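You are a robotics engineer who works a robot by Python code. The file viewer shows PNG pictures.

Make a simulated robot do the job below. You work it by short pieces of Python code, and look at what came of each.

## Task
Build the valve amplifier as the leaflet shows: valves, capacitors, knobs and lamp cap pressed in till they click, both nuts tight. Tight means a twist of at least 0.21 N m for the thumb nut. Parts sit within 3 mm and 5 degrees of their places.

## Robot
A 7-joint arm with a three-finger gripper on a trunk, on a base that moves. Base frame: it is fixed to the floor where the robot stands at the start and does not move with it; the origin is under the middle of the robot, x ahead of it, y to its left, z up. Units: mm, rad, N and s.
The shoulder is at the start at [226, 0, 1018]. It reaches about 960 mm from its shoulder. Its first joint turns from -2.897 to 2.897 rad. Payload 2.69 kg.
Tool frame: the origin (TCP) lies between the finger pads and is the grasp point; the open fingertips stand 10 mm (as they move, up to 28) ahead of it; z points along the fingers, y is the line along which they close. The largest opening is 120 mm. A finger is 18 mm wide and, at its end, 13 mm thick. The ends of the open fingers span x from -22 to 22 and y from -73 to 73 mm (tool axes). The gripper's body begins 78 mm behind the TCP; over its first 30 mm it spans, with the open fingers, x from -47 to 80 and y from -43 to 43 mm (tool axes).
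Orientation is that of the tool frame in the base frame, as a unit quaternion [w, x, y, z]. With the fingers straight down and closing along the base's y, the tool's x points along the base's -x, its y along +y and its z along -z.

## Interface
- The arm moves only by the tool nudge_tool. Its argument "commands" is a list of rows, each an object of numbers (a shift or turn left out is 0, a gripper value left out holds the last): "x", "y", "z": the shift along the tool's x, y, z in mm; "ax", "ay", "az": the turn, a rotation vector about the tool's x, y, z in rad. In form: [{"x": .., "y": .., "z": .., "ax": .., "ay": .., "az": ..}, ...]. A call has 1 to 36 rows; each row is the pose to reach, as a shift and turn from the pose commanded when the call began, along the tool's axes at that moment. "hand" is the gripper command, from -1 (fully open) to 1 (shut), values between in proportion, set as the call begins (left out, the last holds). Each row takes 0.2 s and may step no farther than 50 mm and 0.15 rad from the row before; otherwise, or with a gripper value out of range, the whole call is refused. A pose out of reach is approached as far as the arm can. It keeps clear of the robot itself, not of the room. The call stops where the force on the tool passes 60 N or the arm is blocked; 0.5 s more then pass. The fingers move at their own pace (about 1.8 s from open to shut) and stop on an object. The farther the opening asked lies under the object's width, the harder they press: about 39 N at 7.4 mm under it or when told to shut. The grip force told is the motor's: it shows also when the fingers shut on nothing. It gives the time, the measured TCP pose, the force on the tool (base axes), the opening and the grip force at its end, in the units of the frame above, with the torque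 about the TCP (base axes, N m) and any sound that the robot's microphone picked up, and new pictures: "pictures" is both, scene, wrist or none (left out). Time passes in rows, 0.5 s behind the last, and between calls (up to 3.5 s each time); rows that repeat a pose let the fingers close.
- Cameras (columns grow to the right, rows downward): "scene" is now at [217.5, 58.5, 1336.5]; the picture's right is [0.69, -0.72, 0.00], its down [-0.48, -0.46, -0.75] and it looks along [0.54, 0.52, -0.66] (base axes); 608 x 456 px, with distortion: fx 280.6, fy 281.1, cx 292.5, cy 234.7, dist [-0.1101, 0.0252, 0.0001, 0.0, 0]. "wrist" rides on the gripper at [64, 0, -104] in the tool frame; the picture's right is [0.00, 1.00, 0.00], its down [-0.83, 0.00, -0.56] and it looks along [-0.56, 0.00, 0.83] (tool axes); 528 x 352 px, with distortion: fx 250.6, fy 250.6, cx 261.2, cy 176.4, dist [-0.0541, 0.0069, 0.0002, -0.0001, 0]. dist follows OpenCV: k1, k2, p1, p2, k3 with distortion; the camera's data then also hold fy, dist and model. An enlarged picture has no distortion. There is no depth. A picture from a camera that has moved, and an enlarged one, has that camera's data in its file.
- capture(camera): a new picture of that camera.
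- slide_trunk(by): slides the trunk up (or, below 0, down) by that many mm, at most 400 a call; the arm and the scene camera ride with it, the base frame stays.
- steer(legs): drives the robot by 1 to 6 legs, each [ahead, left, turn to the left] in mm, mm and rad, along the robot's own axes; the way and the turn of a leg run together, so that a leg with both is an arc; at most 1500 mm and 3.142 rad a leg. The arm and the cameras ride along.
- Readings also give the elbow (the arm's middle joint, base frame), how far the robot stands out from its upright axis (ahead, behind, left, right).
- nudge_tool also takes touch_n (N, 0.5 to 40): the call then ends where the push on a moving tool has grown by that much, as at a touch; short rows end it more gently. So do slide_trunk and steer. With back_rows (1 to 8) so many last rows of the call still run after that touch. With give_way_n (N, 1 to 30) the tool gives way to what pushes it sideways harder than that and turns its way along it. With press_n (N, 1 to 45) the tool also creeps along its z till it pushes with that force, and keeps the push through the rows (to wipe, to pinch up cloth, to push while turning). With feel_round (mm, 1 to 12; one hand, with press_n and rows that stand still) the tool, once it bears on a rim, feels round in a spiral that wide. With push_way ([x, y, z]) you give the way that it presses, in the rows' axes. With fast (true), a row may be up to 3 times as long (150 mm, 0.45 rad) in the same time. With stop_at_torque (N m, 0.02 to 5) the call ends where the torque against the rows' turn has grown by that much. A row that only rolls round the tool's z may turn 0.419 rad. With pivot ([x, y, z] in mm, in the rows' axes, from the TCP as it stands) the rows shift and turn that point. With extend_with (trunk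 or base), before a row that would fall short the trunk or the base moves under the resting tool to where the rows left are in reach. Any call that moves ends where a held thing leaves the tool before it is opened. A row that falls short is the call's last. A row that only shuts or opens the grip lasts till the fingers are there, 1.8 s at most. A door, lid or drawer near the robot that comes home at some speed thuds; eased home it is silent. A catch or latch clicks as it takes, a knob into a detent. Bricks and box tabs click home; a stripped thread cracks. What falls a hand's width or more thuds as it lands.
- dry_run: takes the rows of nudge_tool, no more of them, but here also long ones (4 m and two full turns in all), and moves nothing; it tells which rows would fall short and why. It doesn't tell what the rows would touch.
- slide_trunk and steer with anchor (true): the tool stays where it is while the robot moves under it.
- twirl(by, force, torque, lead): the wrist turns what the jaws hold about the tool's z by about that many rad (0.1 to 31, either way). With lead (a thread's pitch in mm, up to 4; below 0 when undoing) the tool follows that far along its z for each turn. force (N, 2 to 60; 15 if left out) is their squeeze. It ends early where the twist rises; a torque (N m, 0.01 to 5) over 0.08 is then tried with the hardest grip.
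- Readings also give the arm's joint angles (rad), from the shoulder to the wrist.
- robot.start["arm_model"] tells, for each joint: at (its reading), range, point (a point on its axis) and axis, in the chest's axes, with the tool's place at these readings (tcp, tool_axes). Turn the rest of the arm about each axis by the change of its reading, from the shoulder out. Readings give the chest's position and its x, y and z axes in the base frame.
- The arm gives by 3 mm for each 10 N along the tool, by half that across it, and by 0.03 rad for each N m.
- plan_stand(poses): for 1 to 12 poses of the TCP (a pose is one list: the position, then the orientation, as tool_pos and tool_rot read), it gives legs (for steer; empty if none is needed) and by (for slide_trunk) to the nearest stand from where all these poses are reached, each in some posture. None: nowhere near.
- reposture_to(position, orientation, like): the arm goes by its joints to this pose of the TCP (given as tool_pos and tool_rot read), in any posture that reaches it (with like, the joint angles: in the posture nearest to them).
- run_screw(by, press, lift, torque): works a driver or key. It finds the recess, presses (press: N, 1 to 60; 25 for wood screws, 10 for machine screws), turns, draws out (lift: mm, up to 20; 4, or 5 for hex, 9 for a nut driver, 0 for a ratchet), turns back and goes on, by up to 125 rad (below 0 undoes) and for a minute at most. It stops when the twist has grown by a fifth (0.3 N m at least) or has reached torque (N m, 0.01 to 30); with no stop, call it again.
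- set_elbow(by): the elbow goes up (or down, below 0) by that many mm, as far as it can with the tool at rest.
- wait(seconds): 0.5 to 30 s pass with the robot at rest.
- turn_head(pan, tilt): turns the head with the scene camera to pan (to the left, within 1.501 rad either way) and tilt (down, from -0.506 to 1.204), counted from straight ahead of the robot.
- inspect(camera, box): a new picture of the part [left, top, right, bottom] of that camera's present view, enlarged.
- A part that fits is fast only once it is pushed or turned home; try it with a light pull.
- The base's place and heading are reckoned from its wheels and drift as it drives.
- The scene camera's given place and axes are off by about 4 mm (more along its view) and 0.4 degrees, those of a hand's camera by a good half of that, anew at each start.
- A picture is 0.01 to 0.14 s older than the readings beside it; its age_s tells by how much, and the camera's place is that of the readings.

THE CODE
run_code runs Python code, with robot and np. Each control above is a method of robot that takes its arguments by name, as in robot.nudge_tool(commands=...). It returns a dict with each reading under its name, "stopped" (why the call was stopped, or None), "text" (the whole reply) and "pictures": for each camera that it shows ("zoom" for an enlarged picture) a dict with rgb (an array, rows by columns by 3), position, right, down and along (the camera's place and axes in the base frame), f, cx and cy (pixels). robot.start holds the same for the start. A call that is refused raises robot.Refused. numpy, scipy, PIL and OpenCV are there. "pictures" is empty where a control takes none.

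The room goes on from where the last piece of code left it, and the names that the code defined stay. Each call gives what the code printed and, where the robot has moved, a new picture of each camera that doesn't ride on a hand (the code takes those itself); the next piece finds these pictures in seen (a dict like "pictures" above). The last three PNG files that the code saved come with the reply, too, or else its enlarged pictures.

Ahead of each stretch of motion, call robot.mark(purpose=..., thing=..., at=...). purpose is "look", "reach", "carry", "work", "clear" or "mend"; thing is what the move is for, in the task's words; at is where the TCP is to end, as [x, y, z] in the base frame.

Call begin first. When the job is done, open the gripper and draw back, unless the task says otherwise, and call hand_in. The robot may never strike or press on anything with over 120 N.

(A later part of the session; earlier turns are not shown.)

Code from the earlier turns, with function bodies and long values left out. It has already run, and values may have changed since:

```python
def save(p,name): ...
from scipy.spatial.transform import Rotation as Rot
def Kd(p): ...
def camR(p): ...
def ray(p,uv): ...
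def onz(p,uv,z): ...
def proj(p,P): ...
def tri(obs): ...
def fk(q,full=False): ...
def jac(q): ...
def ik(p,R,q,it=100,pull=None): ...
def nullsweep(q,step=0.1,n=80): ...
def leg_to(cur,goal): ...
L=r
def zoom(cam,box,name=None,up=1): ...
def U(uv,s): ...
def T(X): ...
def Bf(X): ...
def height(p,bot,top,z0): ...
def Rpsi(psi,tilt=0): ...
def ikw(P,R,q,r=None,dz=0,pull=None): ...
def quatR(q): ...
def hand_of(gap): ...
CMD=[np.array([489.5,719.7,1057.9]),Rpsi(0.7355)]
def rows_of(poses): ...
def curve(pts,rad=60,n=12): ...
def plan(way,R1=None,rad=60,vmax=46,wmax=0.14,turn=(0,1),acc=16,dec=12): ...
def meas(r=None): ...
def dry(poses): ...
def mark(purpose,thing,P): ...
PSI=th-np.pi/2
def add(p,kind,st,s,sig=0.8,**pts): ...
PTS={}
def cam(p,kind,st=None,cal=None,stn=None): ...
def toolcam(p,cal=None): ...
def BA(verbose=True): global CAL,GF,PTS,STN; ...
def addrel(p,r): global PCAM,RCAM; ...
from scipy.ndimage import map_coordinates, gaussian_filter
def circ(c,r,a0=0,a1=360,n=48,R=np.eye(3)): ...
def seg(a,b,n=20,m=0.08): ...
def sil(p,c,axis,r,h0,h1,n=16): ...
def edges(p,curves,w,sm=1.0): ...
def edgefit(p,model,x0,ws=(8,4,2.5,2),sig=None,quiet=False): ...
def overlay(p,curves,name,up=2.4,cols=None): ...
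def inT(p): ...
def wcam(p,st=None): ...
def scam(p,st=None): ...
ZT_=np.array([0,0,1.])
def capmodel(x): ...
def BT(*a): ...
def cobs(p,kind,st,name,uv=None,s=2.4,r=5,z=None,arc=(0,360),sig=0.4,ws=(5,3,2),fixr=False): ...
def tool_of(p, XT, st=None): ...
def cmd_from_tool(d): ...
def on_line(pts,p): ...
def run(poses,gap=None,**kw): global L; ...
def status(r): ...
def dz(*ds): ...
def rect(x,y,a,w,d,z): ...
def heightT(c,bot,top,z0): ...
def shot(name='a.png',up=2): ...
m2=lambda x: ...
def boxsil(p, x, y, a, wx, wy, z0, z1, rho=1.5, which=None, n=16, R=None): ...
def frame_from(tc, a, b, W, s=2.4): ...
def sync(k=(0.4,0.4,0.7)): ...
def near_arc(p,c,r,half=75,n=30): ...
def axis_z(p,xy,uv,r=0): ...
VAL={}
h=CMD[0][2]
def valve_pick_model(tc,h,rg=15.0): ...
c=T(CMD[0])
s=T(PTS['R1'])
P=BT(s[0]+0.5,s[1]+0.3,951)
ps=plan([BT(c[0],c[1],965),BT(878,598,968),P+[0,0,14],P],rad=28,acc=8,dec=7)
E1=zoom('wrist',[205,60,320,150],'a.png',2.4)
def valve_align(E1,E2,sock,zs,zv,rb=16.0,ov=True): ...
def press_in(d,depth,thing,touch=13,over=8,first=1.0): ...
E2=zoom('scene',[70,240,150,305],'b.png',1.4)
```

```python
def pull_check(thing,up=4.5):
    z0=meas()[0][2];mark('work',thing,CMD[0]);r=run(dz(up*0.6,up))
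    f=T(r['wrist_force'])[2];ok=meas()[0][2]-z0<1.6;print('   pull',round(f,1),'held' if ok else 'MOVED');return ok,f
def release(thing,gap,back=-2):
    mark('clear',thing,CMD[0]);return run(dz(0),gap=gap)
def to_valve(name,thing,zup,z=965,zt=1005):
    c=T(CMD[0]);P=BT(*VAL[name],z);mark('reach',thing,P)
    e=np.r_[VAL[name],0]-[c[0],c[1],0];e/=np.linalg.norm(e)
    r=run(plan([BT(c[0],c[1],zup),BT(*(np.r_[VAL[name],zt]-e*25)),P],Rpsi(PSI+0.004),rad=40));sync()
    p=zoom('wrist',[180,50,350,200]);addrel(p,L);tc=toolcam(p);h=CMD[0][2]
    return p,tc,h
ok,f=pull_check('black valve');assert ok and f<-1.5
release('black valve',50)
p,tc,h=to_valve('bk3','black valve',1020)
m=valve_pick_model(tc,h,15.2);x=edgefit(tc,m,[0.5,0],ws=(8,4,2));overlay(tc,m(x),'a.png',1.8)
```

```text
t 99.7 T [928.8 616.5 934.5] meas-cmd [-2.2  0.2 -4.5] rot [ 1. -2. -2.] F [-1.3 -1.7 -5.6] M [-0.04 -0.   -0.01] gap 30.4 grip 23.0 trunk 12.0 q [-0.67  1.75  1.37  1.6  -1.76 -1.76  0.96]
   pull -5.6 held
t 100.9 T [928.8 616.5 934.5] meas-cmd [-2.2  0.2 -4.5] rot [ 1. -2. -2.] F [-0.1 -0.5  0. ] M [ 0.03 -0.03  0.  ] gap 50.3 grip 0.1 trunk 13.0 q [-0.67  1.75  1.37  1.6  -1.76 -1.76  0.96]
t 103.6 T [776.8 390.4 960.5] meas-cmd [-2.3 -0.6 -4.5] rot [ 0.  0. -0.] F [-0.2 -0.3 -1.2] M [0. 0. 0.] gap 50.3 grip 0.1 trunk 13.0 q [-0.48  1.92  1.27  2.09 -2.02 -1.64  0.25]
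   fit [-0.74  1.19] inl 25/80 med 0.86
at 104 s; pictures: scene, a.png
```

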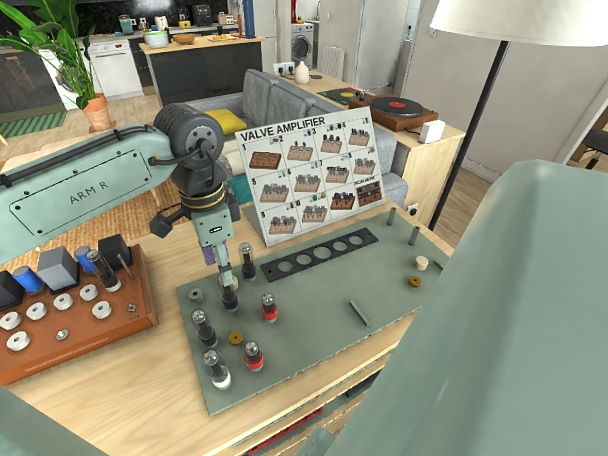

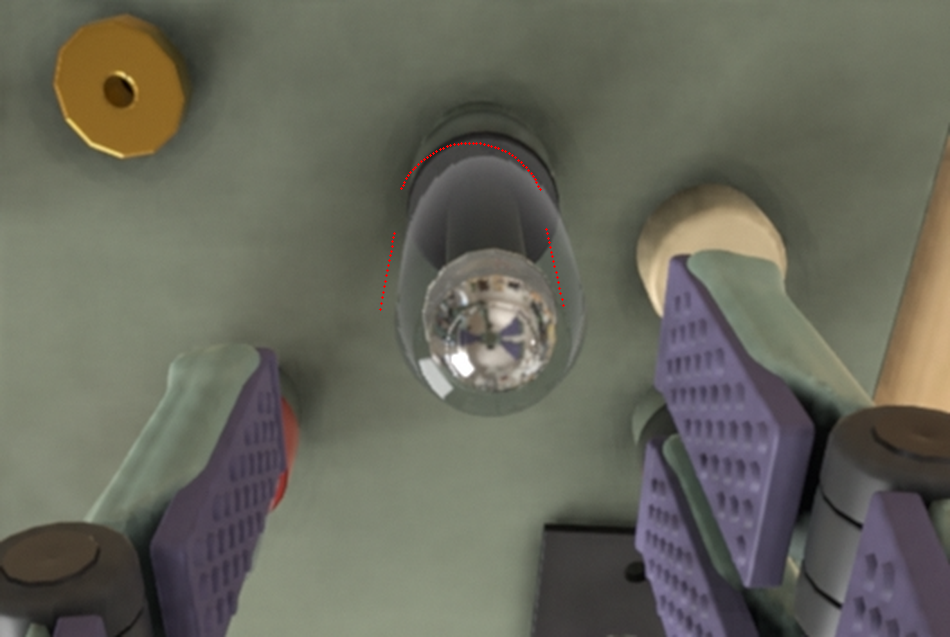

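```python
def gsearch(p,model,x0,rng=(6,6),step=0.4,cap=14):
    img=gaussian_filter(np.asarray(p['rgb'],float),(1.2,1.2,0));gy,gx=np.gradient(img,axis=(0,1));best=(-1,None)
    cs=model(np.array(x0,float));uv0=[proj(p,c) for c in cs];nn=[]
    for uv in uv0:
        t=np.gradient(uv,axis=0);t/=np.linalg.norm(t,axis=1)[:,None];nn.append(np.c_[-t[:,1],t[:,0]])
    nn=np.vstack(nn);uv0=np.vstack(uv0);J=[]
    for k in(0,1):
        x=np.array(x0,float);x[k]+=1;J.append(proj(p,np.vstack(model(x)))-uv0)
    for a in np.arange(-rng[0],rng[0]+.01,step):
        for b in np.arange(-rng[1],rng[1]+.01,step):
            uv=np.rint(uv0+a*J[0]+b*J[1]).astype(int);u=np.clip(uv[:,0],0,img.shape[1]-1);v=np.clip(uv[:,1],0,img.shape[0]-1)
            s=np.sqrt(np.minimum(np.linalg.norm(gx[v,u]*nn[:,:1]+gy[v,u]*nn[:,1:],axis=1),cap)).mean()
            if s>best[0]: best=(s,(a,b))
    x=np.array(x0,float);x[:2]+=best[1];return x
def sph(p,c,r,a0=0,a1=360,n=40):
    c=np.array(c,float);d=np.array(p['position'])-c;D=np.linalg.norm(d);d/=D;e1=np.array([1.,0,0]);e1-=d*(e1@d);e1/=np.linalg.norm(e1);e2=np.cross(d,e1)
    a=np.radians(np.linspace(a0,a1,n));return c+d*r*r/D+np.sqrt(1-r*r/D/D)*r*(np.cos(a)[:,None]*e1+np.sin(a)[:,None]*e2)
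def valve_pick_model(tc,h,rg=15.3): return lambda x:[circ((x[0],x[1],h-847),15.9,-65,65)]+sil(tc,(x[0],x[1],0),ZT_,rg,h-905,h-870)+[sph(tc,(x[0],x[1],h-908.5),rg,100,260,24)]
def find(tc,m,x0,rng=(6,6),name='a.png',up=1.8,**k):
    x=gsearch(tc,m,x0,rng);x=edgefit(tc,m,x,ws=(2.5,2),**k)
    if name: overlay(tc,m(x),name,up)
    return x
x=find(tc,valve_pick_model(tc,h),[0.5,0])
```

```text
fit [1.69 3.8 ] inl 82/104 med 0.22
at 104 s; pictures: a.png
```

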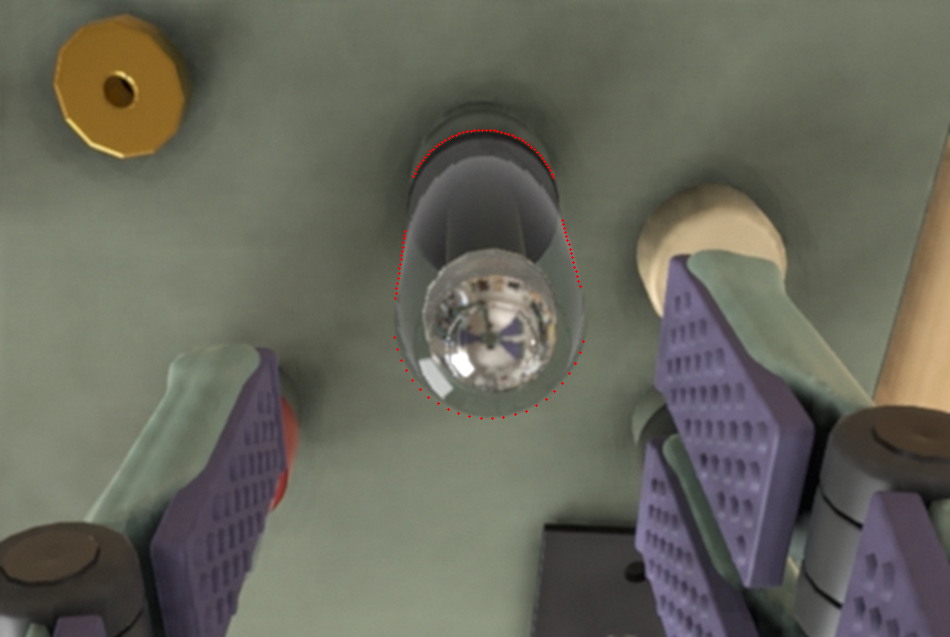

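```python
def scene_box(Pt,w=80,h=64):
    u,v=proj(scam(seen['scene'],2),np.array(Pt,float));l=max(0,u-w/2);return [l,v-h/2,l+w,v+h/2]
def grip_valve(x,h,thing,zg=897,close=24):
    P=cmd_from_tool([x[0]-0.8,x[1],h-zg]);mark('reach',thing,P)
    run(plan([P+[0,0,(h-zg)*0.6],P],rad=25,vmax=26,dec=6));run(dz(0,0),gap=close)
def carry_valve(sock,via,thing,zh=951,zc=965):
    global E1,E2
    c=T(CMD[0]);s=T(PTS[sock]);P=BT(s[0]+0.8,s[1],zh)
    ps=plan([BT(c[0],c[1],zc)]+[BT(*v) for v in via]+[P+[0,0,14],P],rad=35,acc=8,dec=7);mark('carry',thing,P);run(ps)
    E1=zoom('wrist',[205,60,320,150]);addrel(E1,L);E2=zoom('scene',scene_box(s+[0,0,20]))
def valve_align(E1,E2,sock,zs,zv,rb=16.0,hb=21.5):
    tc=toolcam(E1);sc=scam(E2,2);s=T(PTS[sock])
    m=lambda x:[circ((x[0],x[1],zv),rb,-65,65),circ((x[0],x[1],zv-hb),rb,-70,70)]
    xv=find(tc,m,[0.8,0],(2.5,2),None)
    ms=lambda x:[circ((x[0],x[1],zs),17.1,-55,55),circ((x[0],x[1],zs+11.7),17.1,-50,50)]
    xs=find(tc,ms,[0.8,0],(3.5,5),None);xs=edgefit(tc,lambda x:ms(x)[:1],xs,ws=(2,),quiet=True)
    d=xs-xv;overlay(tc,ms(xs)+m(xv),'a.png',1.6)
    ms2=lambda x:[near_arc(sc,np.array([x[0],x[1],s[2]]),17.1,100),near_arc(sc,np.array([x[0],x[1],s[2]-11.7]),17.1,80)]
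    ys=find(sc,ms2,s[:2],(4,4),None)
    m2=lambda x:[near_arc(sc,np.array([ys[0]-d[1],x[0],x[1]]),rb,80)]+sil(sc,[ys[0]-d[1],x[0],x[1]],ZT_,rb,2,19)
    yv=find(sc,m2,[ys[1]-d[0],s[2]+zs-zv],(3,5),None);gap=yv[1]-s[2];overlay(sc,m2(yv)+ms2(ys),'b.png',1.3)
    dw=d[0]+(zs-zv-gap)*(64-17)/(zs+104);print('wrist shift',d,'-> x %.2f'%dw,'scene x %.2f'%(ys[1]-yv[0]),'gap %.1f'%gap)
    return np.array([(dw+ys[1]-yv[0])/2,d[1]]),gap
grip_valve(x,h,'black valve')
carry_valve('R2',[(845,655,968)],'black valve')
d,g=valve_align(E1,E2,'R2',89.5,71.5)
```

```text
t 105.1 T [782.  392.4 898.7] meas-cmd [0.  0.8 1.7] rot [ 0.  0. -0.] F [ 0.   0.  -0.2] M [ 0.   -0.02  0.02] gap 50.3 grip 0.0 trunk 13.0 q [-0.47  1.85  1.4   2.14 -1.89 -1.56  0.23]
t 106.4 T [782.2 392.9 898.7] meas-cmd [0.2 1.2 1.7] rot [ 0.  0. -0.] F [ 0.1 -0.1  0.2] M [ 0.05 -0.01 -0.01] gap 30.6 grip 22.5 trunk 13.0 q [-0.48  1.84  1.4   2.14 -1.89 -1.56  0.23]
t 109.9 T [929.2 666.5 953.2] meas-cmd [-0.4 -0.4  2.2] rot [ 0.  0. -0.] F [-0.4 -0.  -1. ] M [-0.   -0.03 -0.01] gap 30.6 grip 22.5 trunk 13.0 q [-0.73  1.8   1.39  1.52 -1.79 -1.76  1.1 ]
   fit [ 1.23 -0.08] inl 66/96 med 0.53
   fit [ 1.1  -0.32] inl 94/96 med 0.29
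   fit [927.42 666.21] inl 39/60 med 0.32
   fit [666.34 878.21] inl 55/62 med 0.16
wrist shift [-0.19 -0.2 ] -> x -0.31 scene x -0.13 gap 18.5
at 110 s; pictures: scene, a.png, b.png
```

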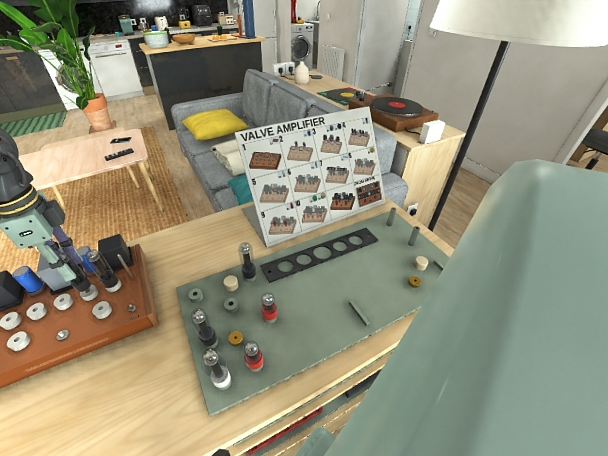

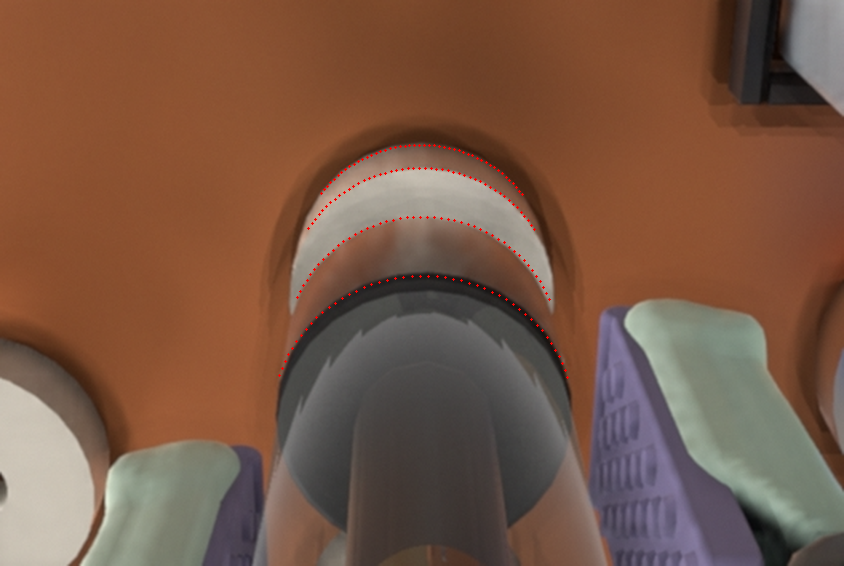

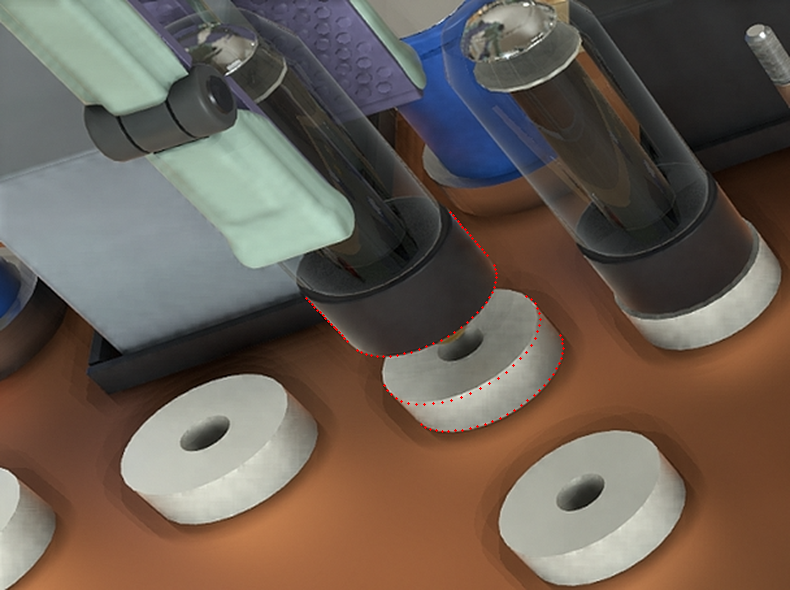

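```python
def seat(d,g,thing,gap=50,touch=13):
    r=press_in(d,g,thing,touch=touch);assert 'snap' in r['text'] or 'click' in r['text'],'no snap'
    ok,f=pull_check(thing);assert ok and f<-1.5
    release(thing,gap);CMD[0]=CMD[0]-[0,0,2]
seat(d,g,'black valve')
p,tc,h=to_valve('bk4','black valve',1025)
x=find(tc,valve_pick_model(tc,h),[0.5,0])
```

```text
t 112.3 T [928.6 667.3 935. ] meas-cmd [-0.7  0.7  0. ] rot [ 1. -4. -2.] F [ 0.3 -0.2  2.4] M [ 0.03 -0.13 -0.02] gap 30.6 grip 22.2 trunk 11.0 q [-0.74  1.78  1.41  1.54 -1.77 -1.73  1.09]
  >> heard: snap
  >> stopped in row 9: the force on the tool changed by as much as was asked; the commanded pose now lies on the row's line, as far along as the tool got
t 112.8 T [928.7 667.4 935. ] meas-cmd [-0.6  0.7 -4.5] rot [-1. -3. -2.] F [-1.3 -0.6 -7.7] M [ 0.05 -0.25 -0.01] gap 30.6 grip 22.7 trunk 11.0 q [-0.74  1.78  1.41  1.54 -1.77 -1.74  1.09]
   pull -7.7 held
t 114.2 T [928.7 667.4 935.1] meas-cmd [-0.6  0.7 -4.4] rot [-1. -3. -2.] F [ 0.  -0.1 -0.1] M [-0.02 -0.01 -0.02] gap 50.5 grip 0.1 trunk 11.0 q [-0.74  1.78  1.4   1.54 -1.77 -1.74  1.09]
  >> heard: pop
t 117.3 T [835.  324.6 969.5] meas-cmd [-1.8  0.3  4.5] rot [ 1. -2. -0.] F [-0.8  0.5  0.7] M [ 0.    0.   -0.02] gap 50.5 grip 0.0 trunk 11.0 q [-0.22  1.92  1.36  1.82 -1.96 -1.68  0.27]
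   fit [1.32 2.23] inl 78/104 med 0.24
at 117 s; pictures: scene, a.png
```

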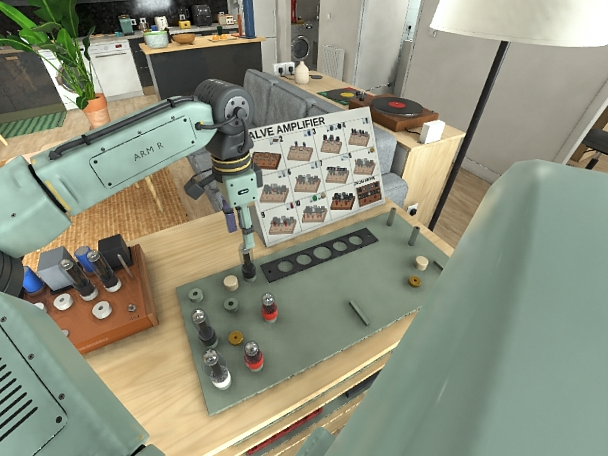

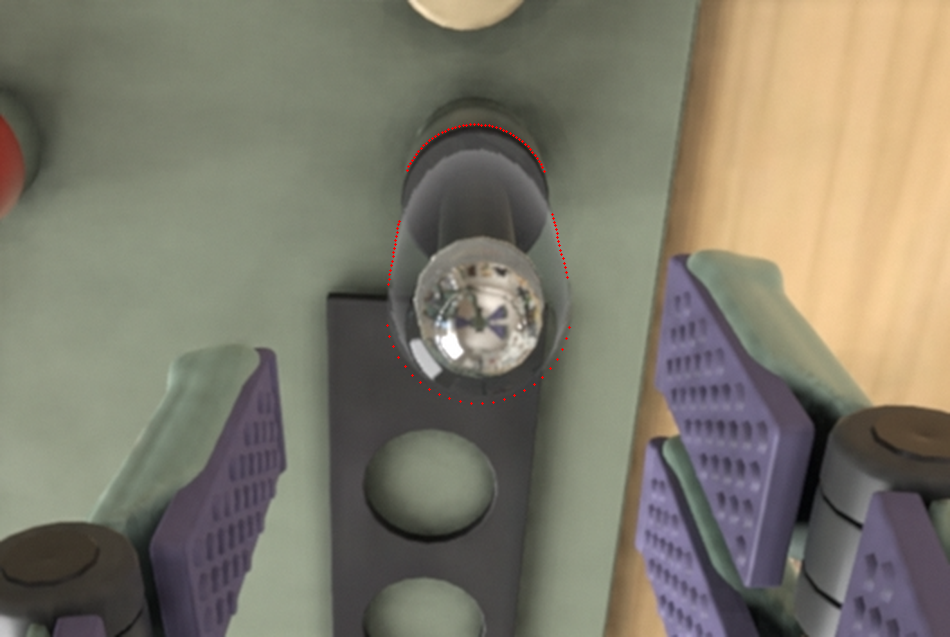

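```python
E2=zoom('scene',[50,245,130,305],'a.png',2)
```

```text
at 117 s; pictures: a.png
```

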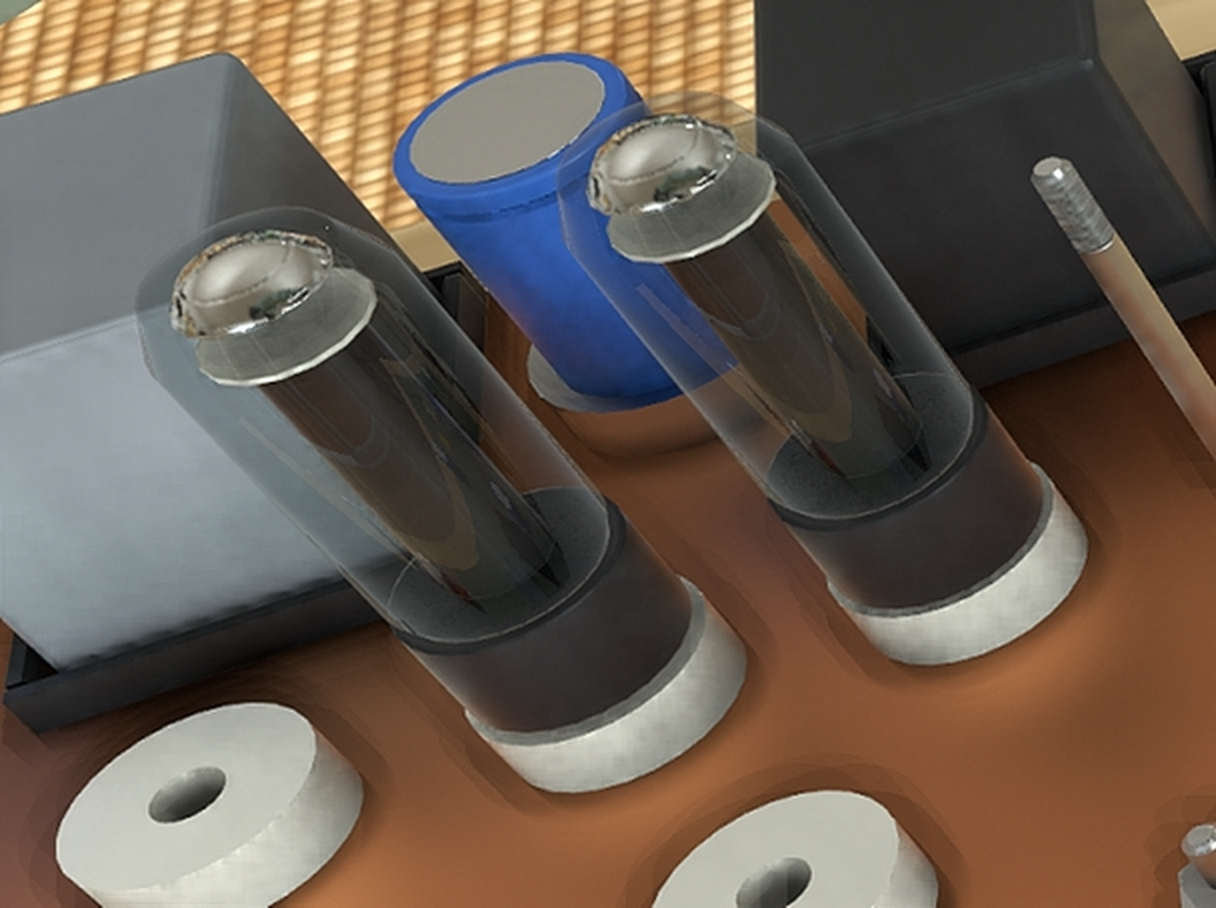

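```python
def pull_check(thing,target=2.8):
    z0=meas()[0][2];f0=T(L['wrist_force'])[2];up=float(np.clip((f0+target)/2.2,1.2,4));mark('work',thing,CMD[0]);r=run(dz(up,up,up))
    f=T(r.get('mean force',r['wrist_force']))[2];ok=meas()[0][2]-z0<1.6 and 'pop' not in r['text'];print('   pull',round(f,1),'held' if ok else 'MOVED');return ok,f
def seat(d,g,thing,gap=50,touch=13):
    r=press_in(d,g,thing,touch=touch);assert 'snap' in r['text'] or 'click' in r['text'],'no snap'
    ok,f=pull_check(thing);assert ok
    r=release(thing,gap);assert 'pop' not in r['text'],'pop'
grip_valve(x,h,'black valve')
carry_valve('L2',[(835,560,975),(850,772,968)],'black valve')
d,g=valve_align(E1,E2,'L2',89.5,71.5)
```

```text
t 119.7 T [839.1 324.1 898.1] meas-cmd [ 0.8 -0.8  1.1] rot [ 0.  0. -0.] F [ 0.4 -0.1 -0.3] M [-0.01  0.01 -0.04] gap 50.5 grip 0.0 trunk 11.0 q [-0.23  1.83  1.47  1.88 -1.84 -1.59  0.25]
t 121.1 T [838.7 323.8 898. ] meas-cmd [ 0.4 -1.1  1. ] rot [-2. -1. -0.] F [ 0.1 -0.2 -0. ] M [-0.01  0.02  0.  ] gap 30.4 grip 22.8 trunk 11.0 q [-0.23  1.83  1.47  1.89 -1.84 -1.59  0.25]
t 125.2 T [929.9 776.4 948.6] meas-cmd [ 0.7  1.6 -2.4] rot [ 0.  0. -0.] F [ 0.9  0.1 -0.7] M [0.   0.   0.01] gap 30.4 grip 23.2 trunk 11.0 q [-0.81  1.8   1.44  1.32 -1.77 -1.75  1.37]
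   fit [0.79 0.26] inl 69/96 med 0.49
   fit [-0.4  -1.37] inl 95/96 med 0.34
   fit [928.18 774.62] inl 34/60 med 0.40
   fit [775.4  874.65] inl 59/62 med 0.22
wrist shift [-1.29 -1.59] -> x -0.54 scene x -0.79 gap 14.9
at 125 s; pictures: scene, a.png, b.png
```

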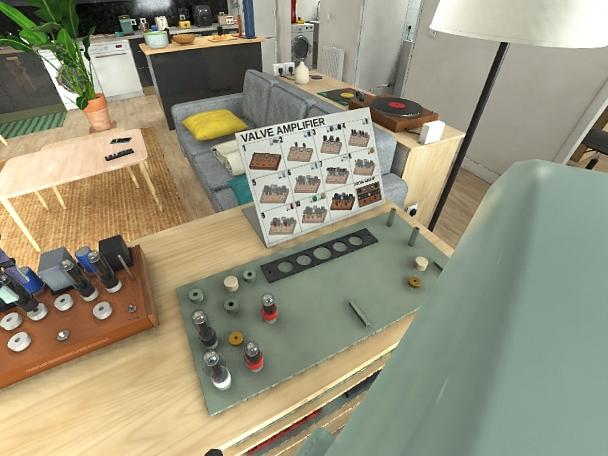

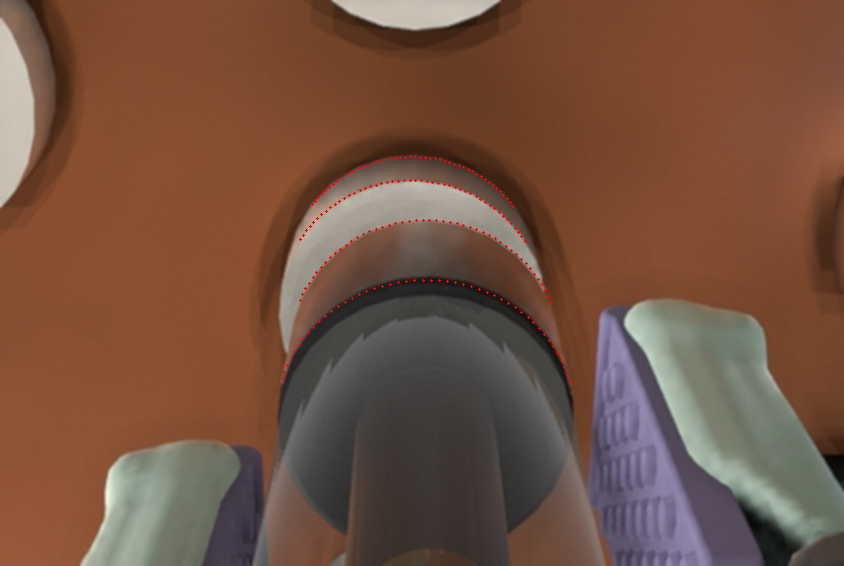

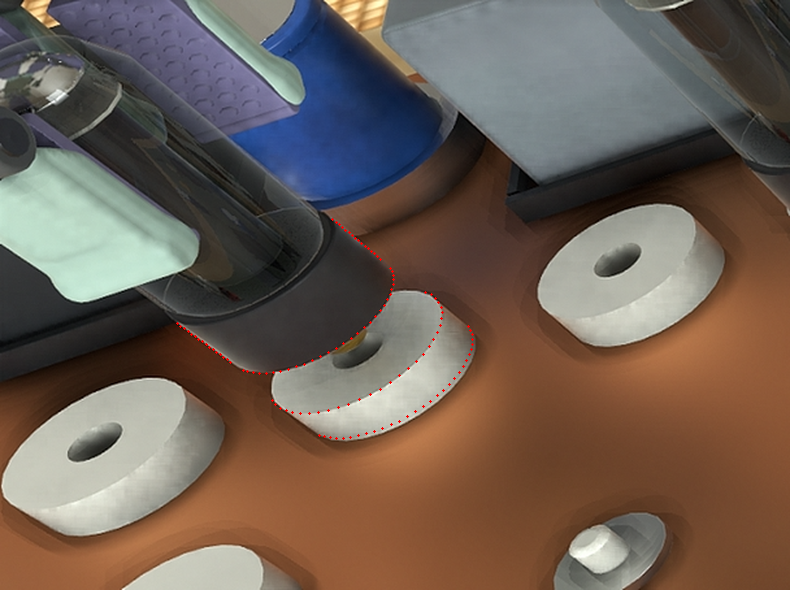

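```python
seat(d,g,'black valve')
c=T(CMD[0]);P=BT(c[0]+0.4,c[1]-107.9,c[2]-1)
mark('mend','black valve',P)
r=run(plan([CMD[0]+[0,0,28],P+[0,0,28],P],rad=25,vmax=36,dec=7))
p=zoom('wrist',[205,60,320,150]);tc=toolcam(p)
xv=find(tc,lambda x:[circ((x[0],x[1],x[2]),16,-65,65),circ((x[0],x[1],x[2]-21.5),16,-70,70)],[0.8,0,73],(4,4),sig=[5,5,1])
```

```text
t 126.9 T [929.1 774.2 945. ] meas-cmd [1.5 0.1 0. ] rot [ 3. -1. -0.] F [0.6 1.8 0.7] M [ 0.09 -0.05  0.04] gap 30.4 grip 23.1 trunk 10.0 q [-0.81  1.79  1.43  1.34 -1.76 -1.75  1.36]
  >> stopped in row 6: the force on the tool changed by as much as was asked; the commanded pose now lies on the row's line, as far along as the tool got
Traceback (most recent call last):
  File "code57", line 1, in <module>
    seat(d,g,'black valve')
    ~~~~^^^^^^^^^^^^^^^^^^^
  File "code56", line 6, in seat
    r=press_in(d,g,thing,touch=touch);assert 'snap' in r['text'] or 'click' in r['text'],'no snap'
                                             ^^^^^^^^^^^^^^^^^^^^^^^^^^^^^^^^^^^^^^^^^^^
AssertionError: no snap
at 127 s; pictures: scene
```

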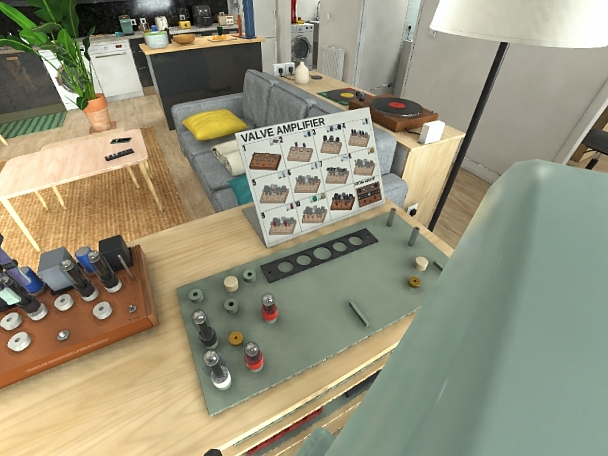

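```python
E1=zoom('wrist',[205,60,320,150]);E2=zoom('scene',scene_box(T(PTS['L2'])+[0,0,20]))
d,g=valve_align(E1,E2,'L2',83,71.5)
```

```text
fit [0.79 0.2 ] inl 69/96 med 0.55
   fit [1.69 0.35] inl 92/96 med 0.25
   fit [927.24 774.04] inl 40/60 med 0.32
   fit [773.3  872.17] inl 56/62 med 0.26
wrist shift [0.85 0.19] -> x 0.61 scene x 0.74 gap 12.4
at 127 s; pictures: a.png, b.png
```

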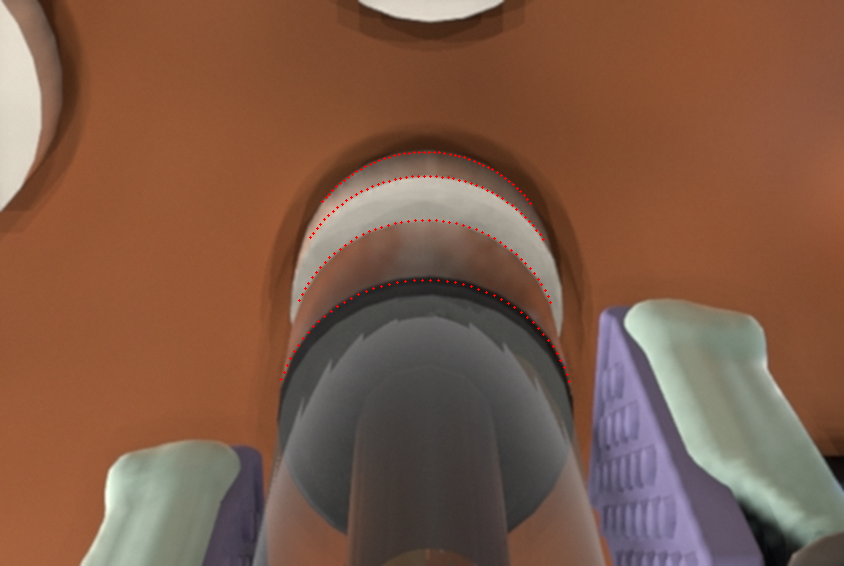

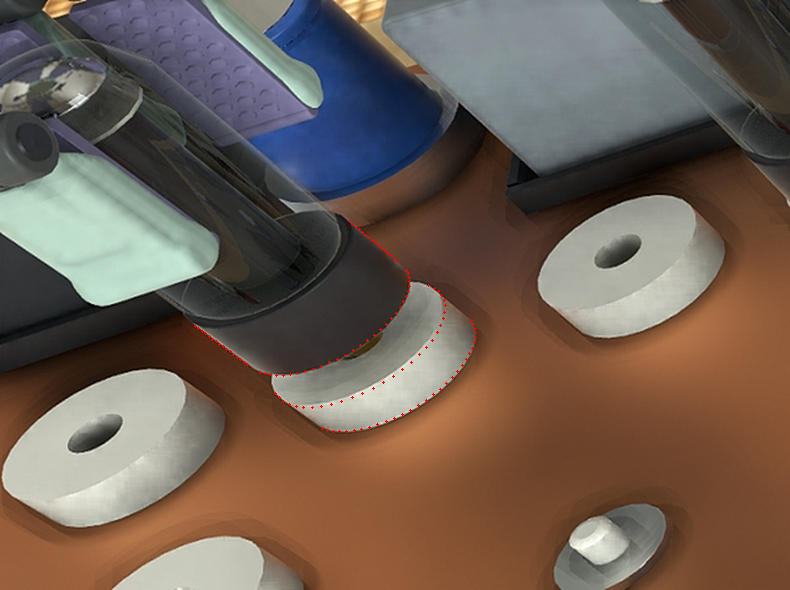

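```python
mark('work','black valve',CMD[0]-[0,0,11])
r=run(dz(0,0,0),press_n=14,feel_round=2)
print(r['text'][-400:])
E2=zoom('scene',scene_box(T(PTS['L2'])+[0,0,20]),'b.png',1.4)
```

```text
t 129.2 T [928.7 774.6 935.1] meas-cmd [0. 0. 0.] rot [-1. -3. -0.] F [1.1 1.8 3.7] M [ 0.07  0.05 -0.03] gap 30.4 grip 22.9 trunk 10.0 q [-0.82  1.77  1.43  1.35 -1.74 -1.74  1.36]
  >> the tool went since the first touch: [-0.1, 1.0, -0.8]
  >> heard: snap
  >> stopped in row 3: it sank and bears again, or is held from two sides; the commanded pose is now the measured one
avel left (down, up): [-603.0, 10.0]
robot x, y, heading: [25.1, 466.9, 0.736]
stands out: [860.0, 306.0, 306.0, 306.0]
chest position: [115.4, 550.3, 1024.7]
chest axes: [[0.7415, 0.671, 0.0003], [-0.671, 0.7415, 0.0], [-0.0002, -0.0002, 1.0]]
head pan, tilt: [-0.852, 0.75]
heard: snap
stopped in row 3: it sank and bears again, or is held from two sides; the commanded pose is now the measured one
at 129 s; pictures: scene, b.png
```

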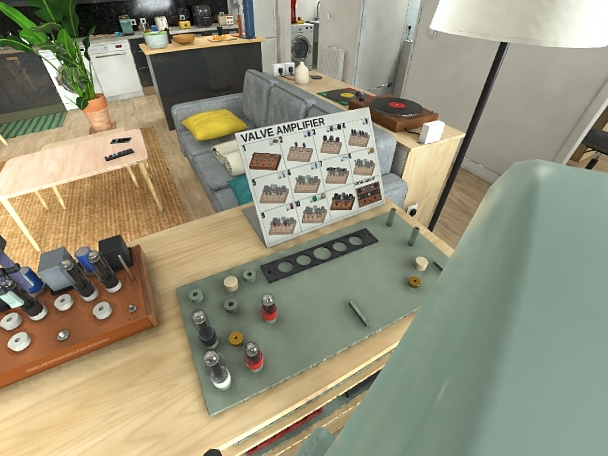

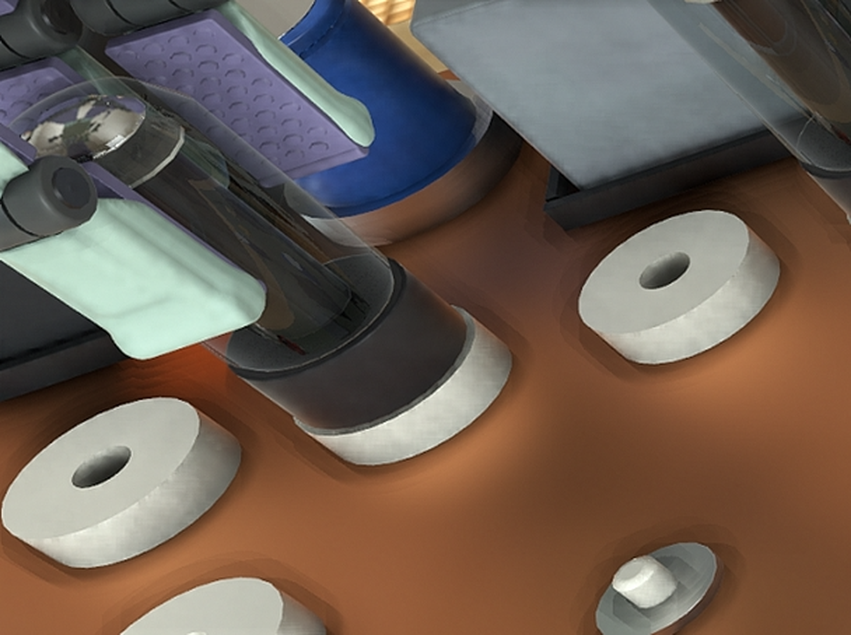

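```python
def resync_rot(k=0.6): CMD[1]=CMD[1]@Rot.from_rotvec(k*Rot.from_matrix(CMD[1].T@meas()[1]).as_rotvec()).as_matrix()
resync_rot()
ok,f=pull_check('black valve');assert ok
r=release('black valve',50);assert 'pop' not in r['text']
c=T(CMD[0]);P=BT(c[0]+0.4,c[1]-107.9,c[2]-2.5)
mark('mend','black valve',P)
r=run(plan([CMD[0]+[0,0,28],P+[0,0,30],P],Rpsi(PSI+0.004),rad=25,vmax=36,dec=7))
p=zoom('wrist',[205,60,320,150]);tc=toolcam(p)
xv=find(tc,lambda x:[circ((x[0],x[1],x[2]),16,-65,65),circ((x[0],x[1],x[2]-22),16,-70,70)],[0.8,0,73],(4,4),sig=[5,5,1])
```

```text
t 129.8 T [928.8 774.6 935.1] meas-cmd [ 0.1  0.1 -2.5] rot [-1.  1. -0.] F [-2.8  0.6 -3.3] M [ 0.    0.03 -0.02] gap 30.4 grip 22.6 trunk 10.0 q [-0.82  1.77  1.43  1.35 -1.74 -1.74  1.36]
   pull -3.3 held
t 131.0 T [928.9 774.4 935.2] meas-cmd [ 0.1 -0.2 -2.4] rot [-0. -1. -0.] F [-0.5  0.5 -0.1] M [ 0.   -0.02  0.01] gap 50.2 grip 0.1 trunk 10.0 q [-0.82  1.77  1.43  1.35 -1.74 -1.74  1.36]
t 133.0 T [930.8 667.8 934.4] meas-cmd [ 1.7  1.1 -0.7] rot [-2. -1.  2.] F [0.1 0.3 0.4] M [-0.01  0.    0.  ] gap 50.2 grip 0.2 trunk 10.0 q [-0.74  1.78  1.41  1.54 -1.78 -1.73  1.09]
   fit [-1.24 -0.41 75.58] inl 84/96 med 0.41
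at 133 s; pictures: scene, a.png
```

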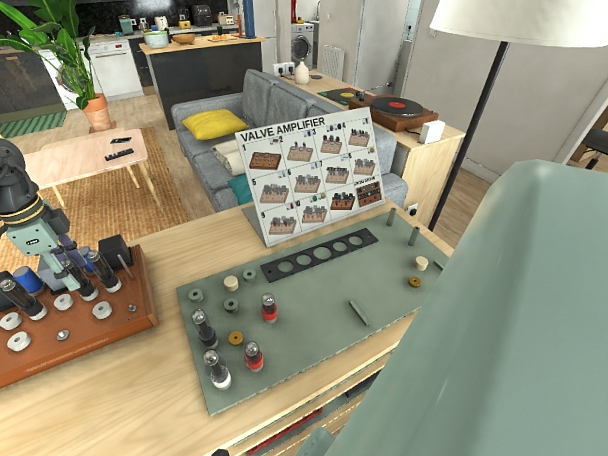

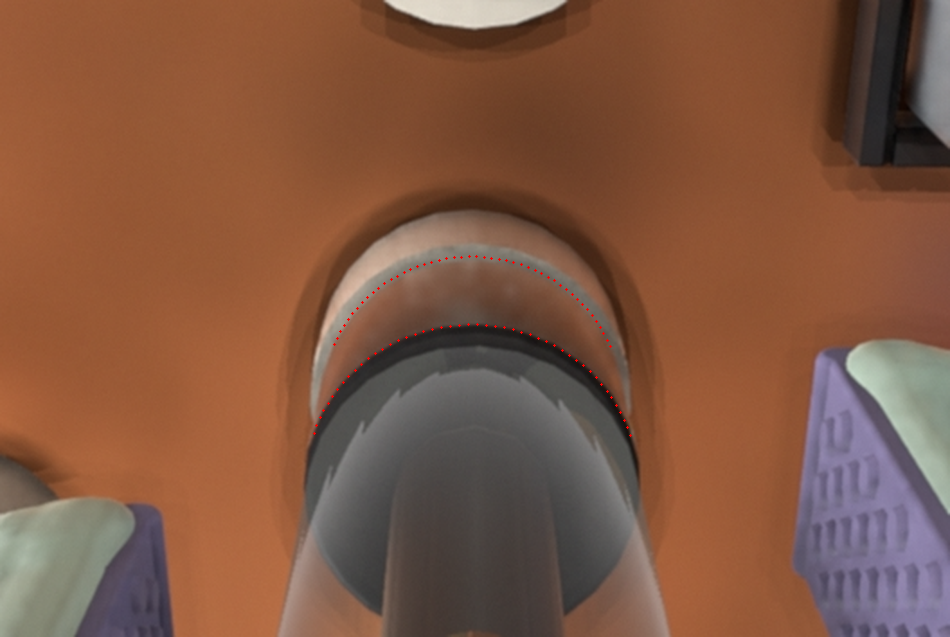

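```python
P=cmd_from_tool([-1.2,-0.4,0]);mark('mend','black valve',P)
r=run([(P,CMD[1])]*2,gap=24)
r=run(dz(0,0))
r=run(dz(3,6,9),touch_n=4)
```

```text
t 133.5 T [928.7 665.9 935.5] meas-cmd [0.  0.4 0.4] rot [-2. -1.  2.] F [ 0.4  0.4 -0.5] M [0.   0.01 0.  ] gap 30.3 grip 8.7 trunk 10.0 q [-0.74  1.78  1.41  1.54 -1.78 -1.73  1.09]
t 134.3 T [928.6 665.9 935.5] meas-cmd [-0.1  0.5  0.4] rot [-2. -1.  2.] F [0.  0.1 0.4] M [0.02 0.01 0.02] gap 30.3 grip 22.7 trunk 10.0 q [-0.74  1.78  1.41  1.54 -1.78 -1.73  1.09]
t 135.3 T [931.  665.9 943.6] meas-cmd [ 2.3  0.5 -0.5] rot [2. 1. 2.] F [ 0.1  1.3 -0.2] M [-0.    0.04  0.  ] gap 30.3 grip 23.5 trunk 10.0 q [-0.73  1.79  1.4   1.52 -1.78 -1.75  1.09]
at 135 s; pictures: scene
```

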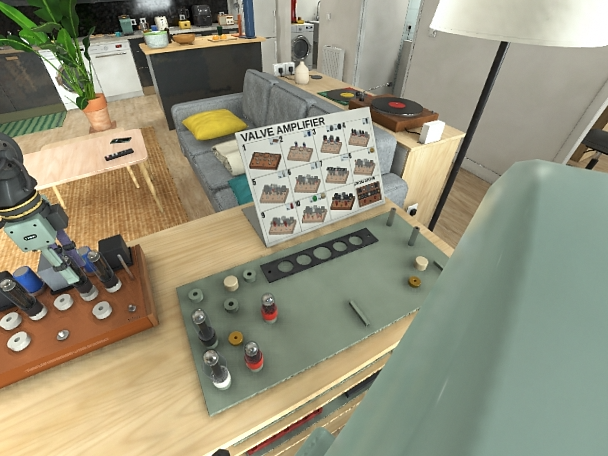

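```python
mark('mend','black valve',CMD[0]-[0,0,9])
r=run(dz(-3.5,-7,-10.5,-14,-17),touch_n=13)
if 'snap' in r['text']:
    ok,f=pull_check('black valve');assert ok
    r=release('black valve',50);assert 'pop' not in r['text']
    p,tc,h=to_valve('bk1','black valve',1025)
    x=find(tc,valve_pick_model(tc,h),[0.5,0])
```

```text
t 137.0 T [928.6 665.5 931.3] meas-cmd [-0.1  0.   0. ] rot [ 1. -4. -0.] F [0.1 0.1 2.3] M [ 0.05 -0.09  0.05] gap 30.3 grip 23.4 trunk 11.0 q [-0.74  1.78  1.42  1.55 -1.78 -1.72  1.08]
  >> heard: snap
  >> stopped in row 5: the force on the tool changed by as much as was asked; the commanded pose now lies on the row's line, as far along as the tool got
t 137.7 T [928.6 665.5 931.3] meas-cmd [-0.1  0.  -2.3] rot [ 1. -4. -0.] F [-3.  -0.3 -4. ] M [ 0.06 -0.24  0.03] gap 30.3 grip 22.9 trunk 11.0 q [-0.74  1.78  1.42  1.55 -1.78 -1.72  1.08]
   pull -4.0 held
t 138.9 T [928.6 665.5 931.3] meas-cmd [-0.1  0.  -2.3] rot [ 1. -4. -0.] F [-0.3  0.1 -0.1] M [-0.02 -0.    0.05] gap 50.8 grip 0.0 trunk 11.0 q [-0.74  1.78  1.41  1.55 -1.78 -1.72  1.08]
t 141.7 T [721.8 460.2 967.8] meas-cmd [0.5 2.5 2.8] rot [-1. -6.  2.] F [0.6 0.2 0.2] M [0.01 0.02 0.01] gap 50.8 grip 0.1 trunk 11.0 q [-0.76  1.9   1.14  2.28 -2.09 -1.66  0.31]
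   fit [-1.17 -1.53] inl 77/104 med 0.20
at 142 s; pictures: scene, a.png
```

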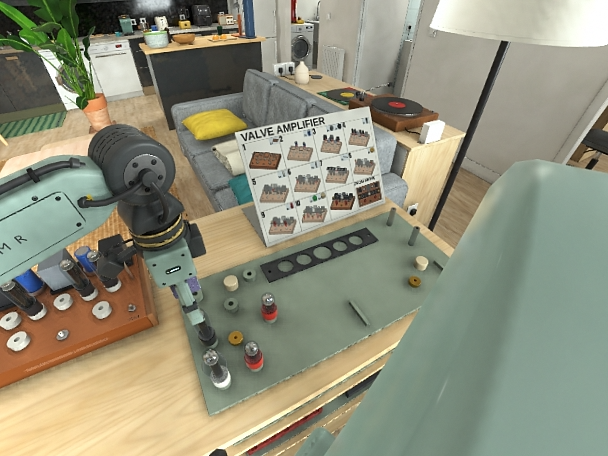

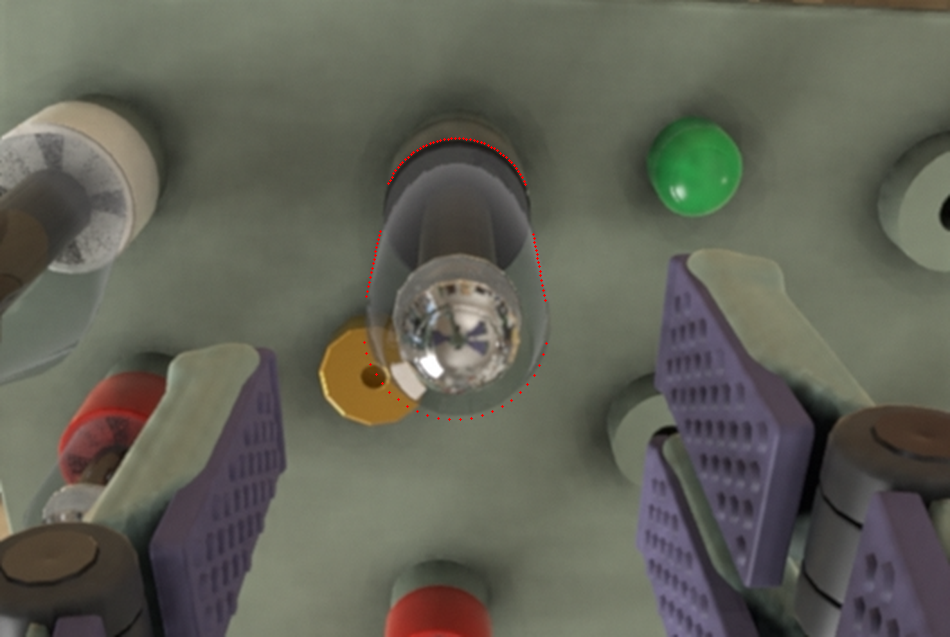

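```python
grip_valve(x,h,'black valve')
carry_valve('L1',[(845,822,970)],'black valve')
d,g=valve_align(E1,E2,'L1',89.5,71.5)
```

```text
t 143.2 T [720.1 454.7 896.9] meas-cmd [ 0.1 -2.1 -0.1] rot [-1. -6.  2.] F [ 0.  0. -1.] M [0.03 0.02 0.01] gap 50.8 grip 0.2 trunk 11.0 q [-0.74  1.82  1.32  2.38 -1.92 -1.56  0.25]
t 144.4 T [720.2 454.6 896.9] meas-cmd [ 0.2 -2.1 -0.1] rot [-1. -6.  2.] F [ 0.2 -0.2  0.1] M [-0.06 -0.01 -0.03] gap 30.8 grip 29.7 trunk 11.0 q [-0.74  1.82  1.32  2.38 -1.92 -1.56  0.25]
t 148.3 T [928.7 824.  951.7] meas-cmd [-0.3 -1.8  0.7] rot [-2. -1.  2.] F [-0.  -0.3 -0.3] M [ 0.01  0.02 -0.01] gap 30.8 grip 29.6 trunk 11.0 q [-0.81  1.8   1.44  1.2  -1.74 -1.77  1.51]
   fit [-2.    0.51] inl 51/96 med 0.64
   fit [-1.89  0.26] inl 85/96 med 0.34
   fit [926.81 824.88] inl 39/60 med 0.23
   fit [827.48 878.  ] inl 36/62 med 0.09
wrist shift [ 0.04 -0.21] -> x -0.03 scene x -2.61 gap 18.3
at 148 s; pictures: scene, a.png, b.png
```

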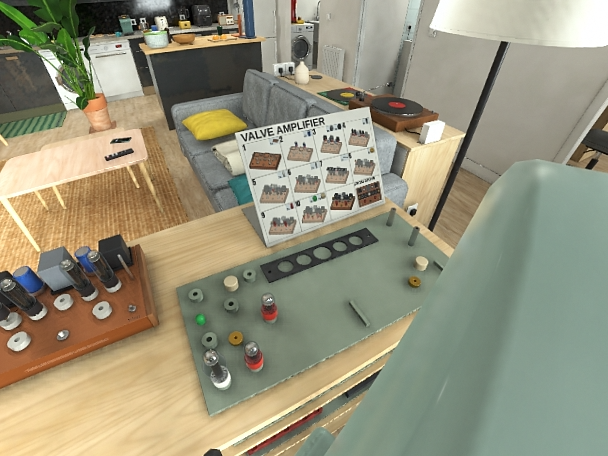

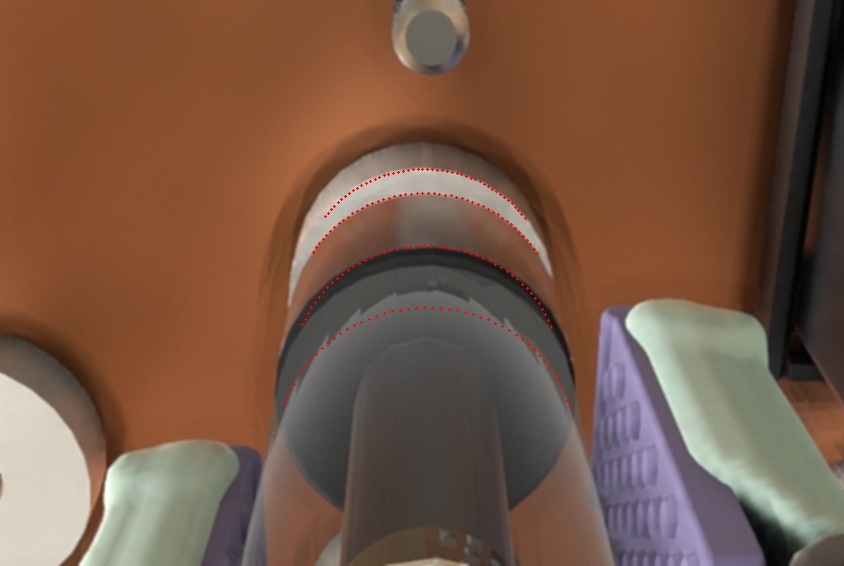

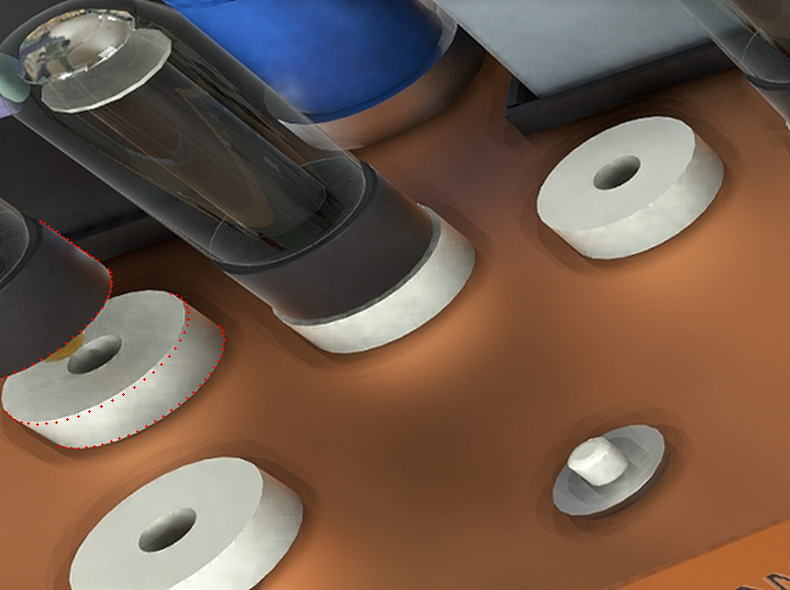

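```python
def valve_align(E1,E2,sock,zs,zv,rb=16.0,hb=22,xv0=0.8,xs0=0.8,rv=(2,2),rs=(2,5)):
    tc=toolcam(E1);sc=scam(E2,2);s=T(PTS[sock])
    m=lambda x:[circ((x[0],x[1],zv),rb,-65,65),circ((x[0],x[1],zv-hb),rb,-70,70)]
    xv=find(tc,m,[xv0,0],rv,None);xv=edgefit(tc,lambda x:m(x)[:1],xv,ws=(2,),quiet=True)
    ms=lambda x:[circ((x[0],x[1],zs),17.1,-55,55),circ((x[0],x[1],zs+11.7),17.1,-50,50)]
    xs=find(tc,ms,[xs0,0],rs,None);xs=edgefit(tc,lambda x:ms(x)[:1],xs,ws=(2,),quiet=True)
    d=xs-xv;overlay(tc,ms(xs)+m(xv),'a.png',1.6)
    ms2=lambda x:[near_arc(sc,np.array([x[0],x[1],s[2]]),17.1,100),near_arc(sc,np.array([x[0],x[1],s[2]-11.7]),17.1,80)]
    ys=find(sc,ms2,s[:2],(4,4),None);ys=edgefit(sc,lambda x:ms2(x)[:1],ys,ws=(2,),quiet=True)
    m2=lambda x:[near_arc(sc,np.array([ys[0]-d[1],x[0],x[1]]),rb,80)]+sil(sc,[ys[0]-d[1],x[0],x[1]],ZT_,rb,2,19)
    yv=find(sc,m2,[ys[1]-d[0],s[2]+zs-zv],(3,5),None);gap=yv[1]-s[2];overlay(sc,m2(yv)+ms2(ys),'b.png',1.3)
    dw=d[0]+(zs-zv-gap)*(64-17)/(zs+104);print('wrist shift',d,'-> x %.2f'%dw,'scene x %.2f'%(ys[1]-yv[0]),'gap %.1f'%gap)
    return np.array([(dw+ys[1]-yv[0])/2,d[1]]),gap
d,g=valve_align(E1,E2,'L1',90,72,xv0=3.6)
tc=toolcam(E1);xr=edgefit(tc,lambda x:[circ((x[0],x[1],951.2-926.7),x[2])],[*onz(tc,U((430,37),1.6),24.5)[:2],1.8],ws=(4,2));print('left rod top in tool',xr)
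```

```text
fit [3.74 0.29] inl 58/96 med 0.50
   fit [ 1.06 -0.25] inl 89/96 med 0.37
   fit [926.81 824.88] inl 39/60 med 0.23
   fit [827.58 877.86] inl 35/62 med 0.09
wrist shift [-2.66 -0.42] -> x -2.70 scene x -2.78 gap 18.2
   fit [43.72  0.24  1.98] inl 48/48 med 0.13
left rod top in tool [43.72  0.24  1.98]
at 148 s; pictures: a.png, b.png
```

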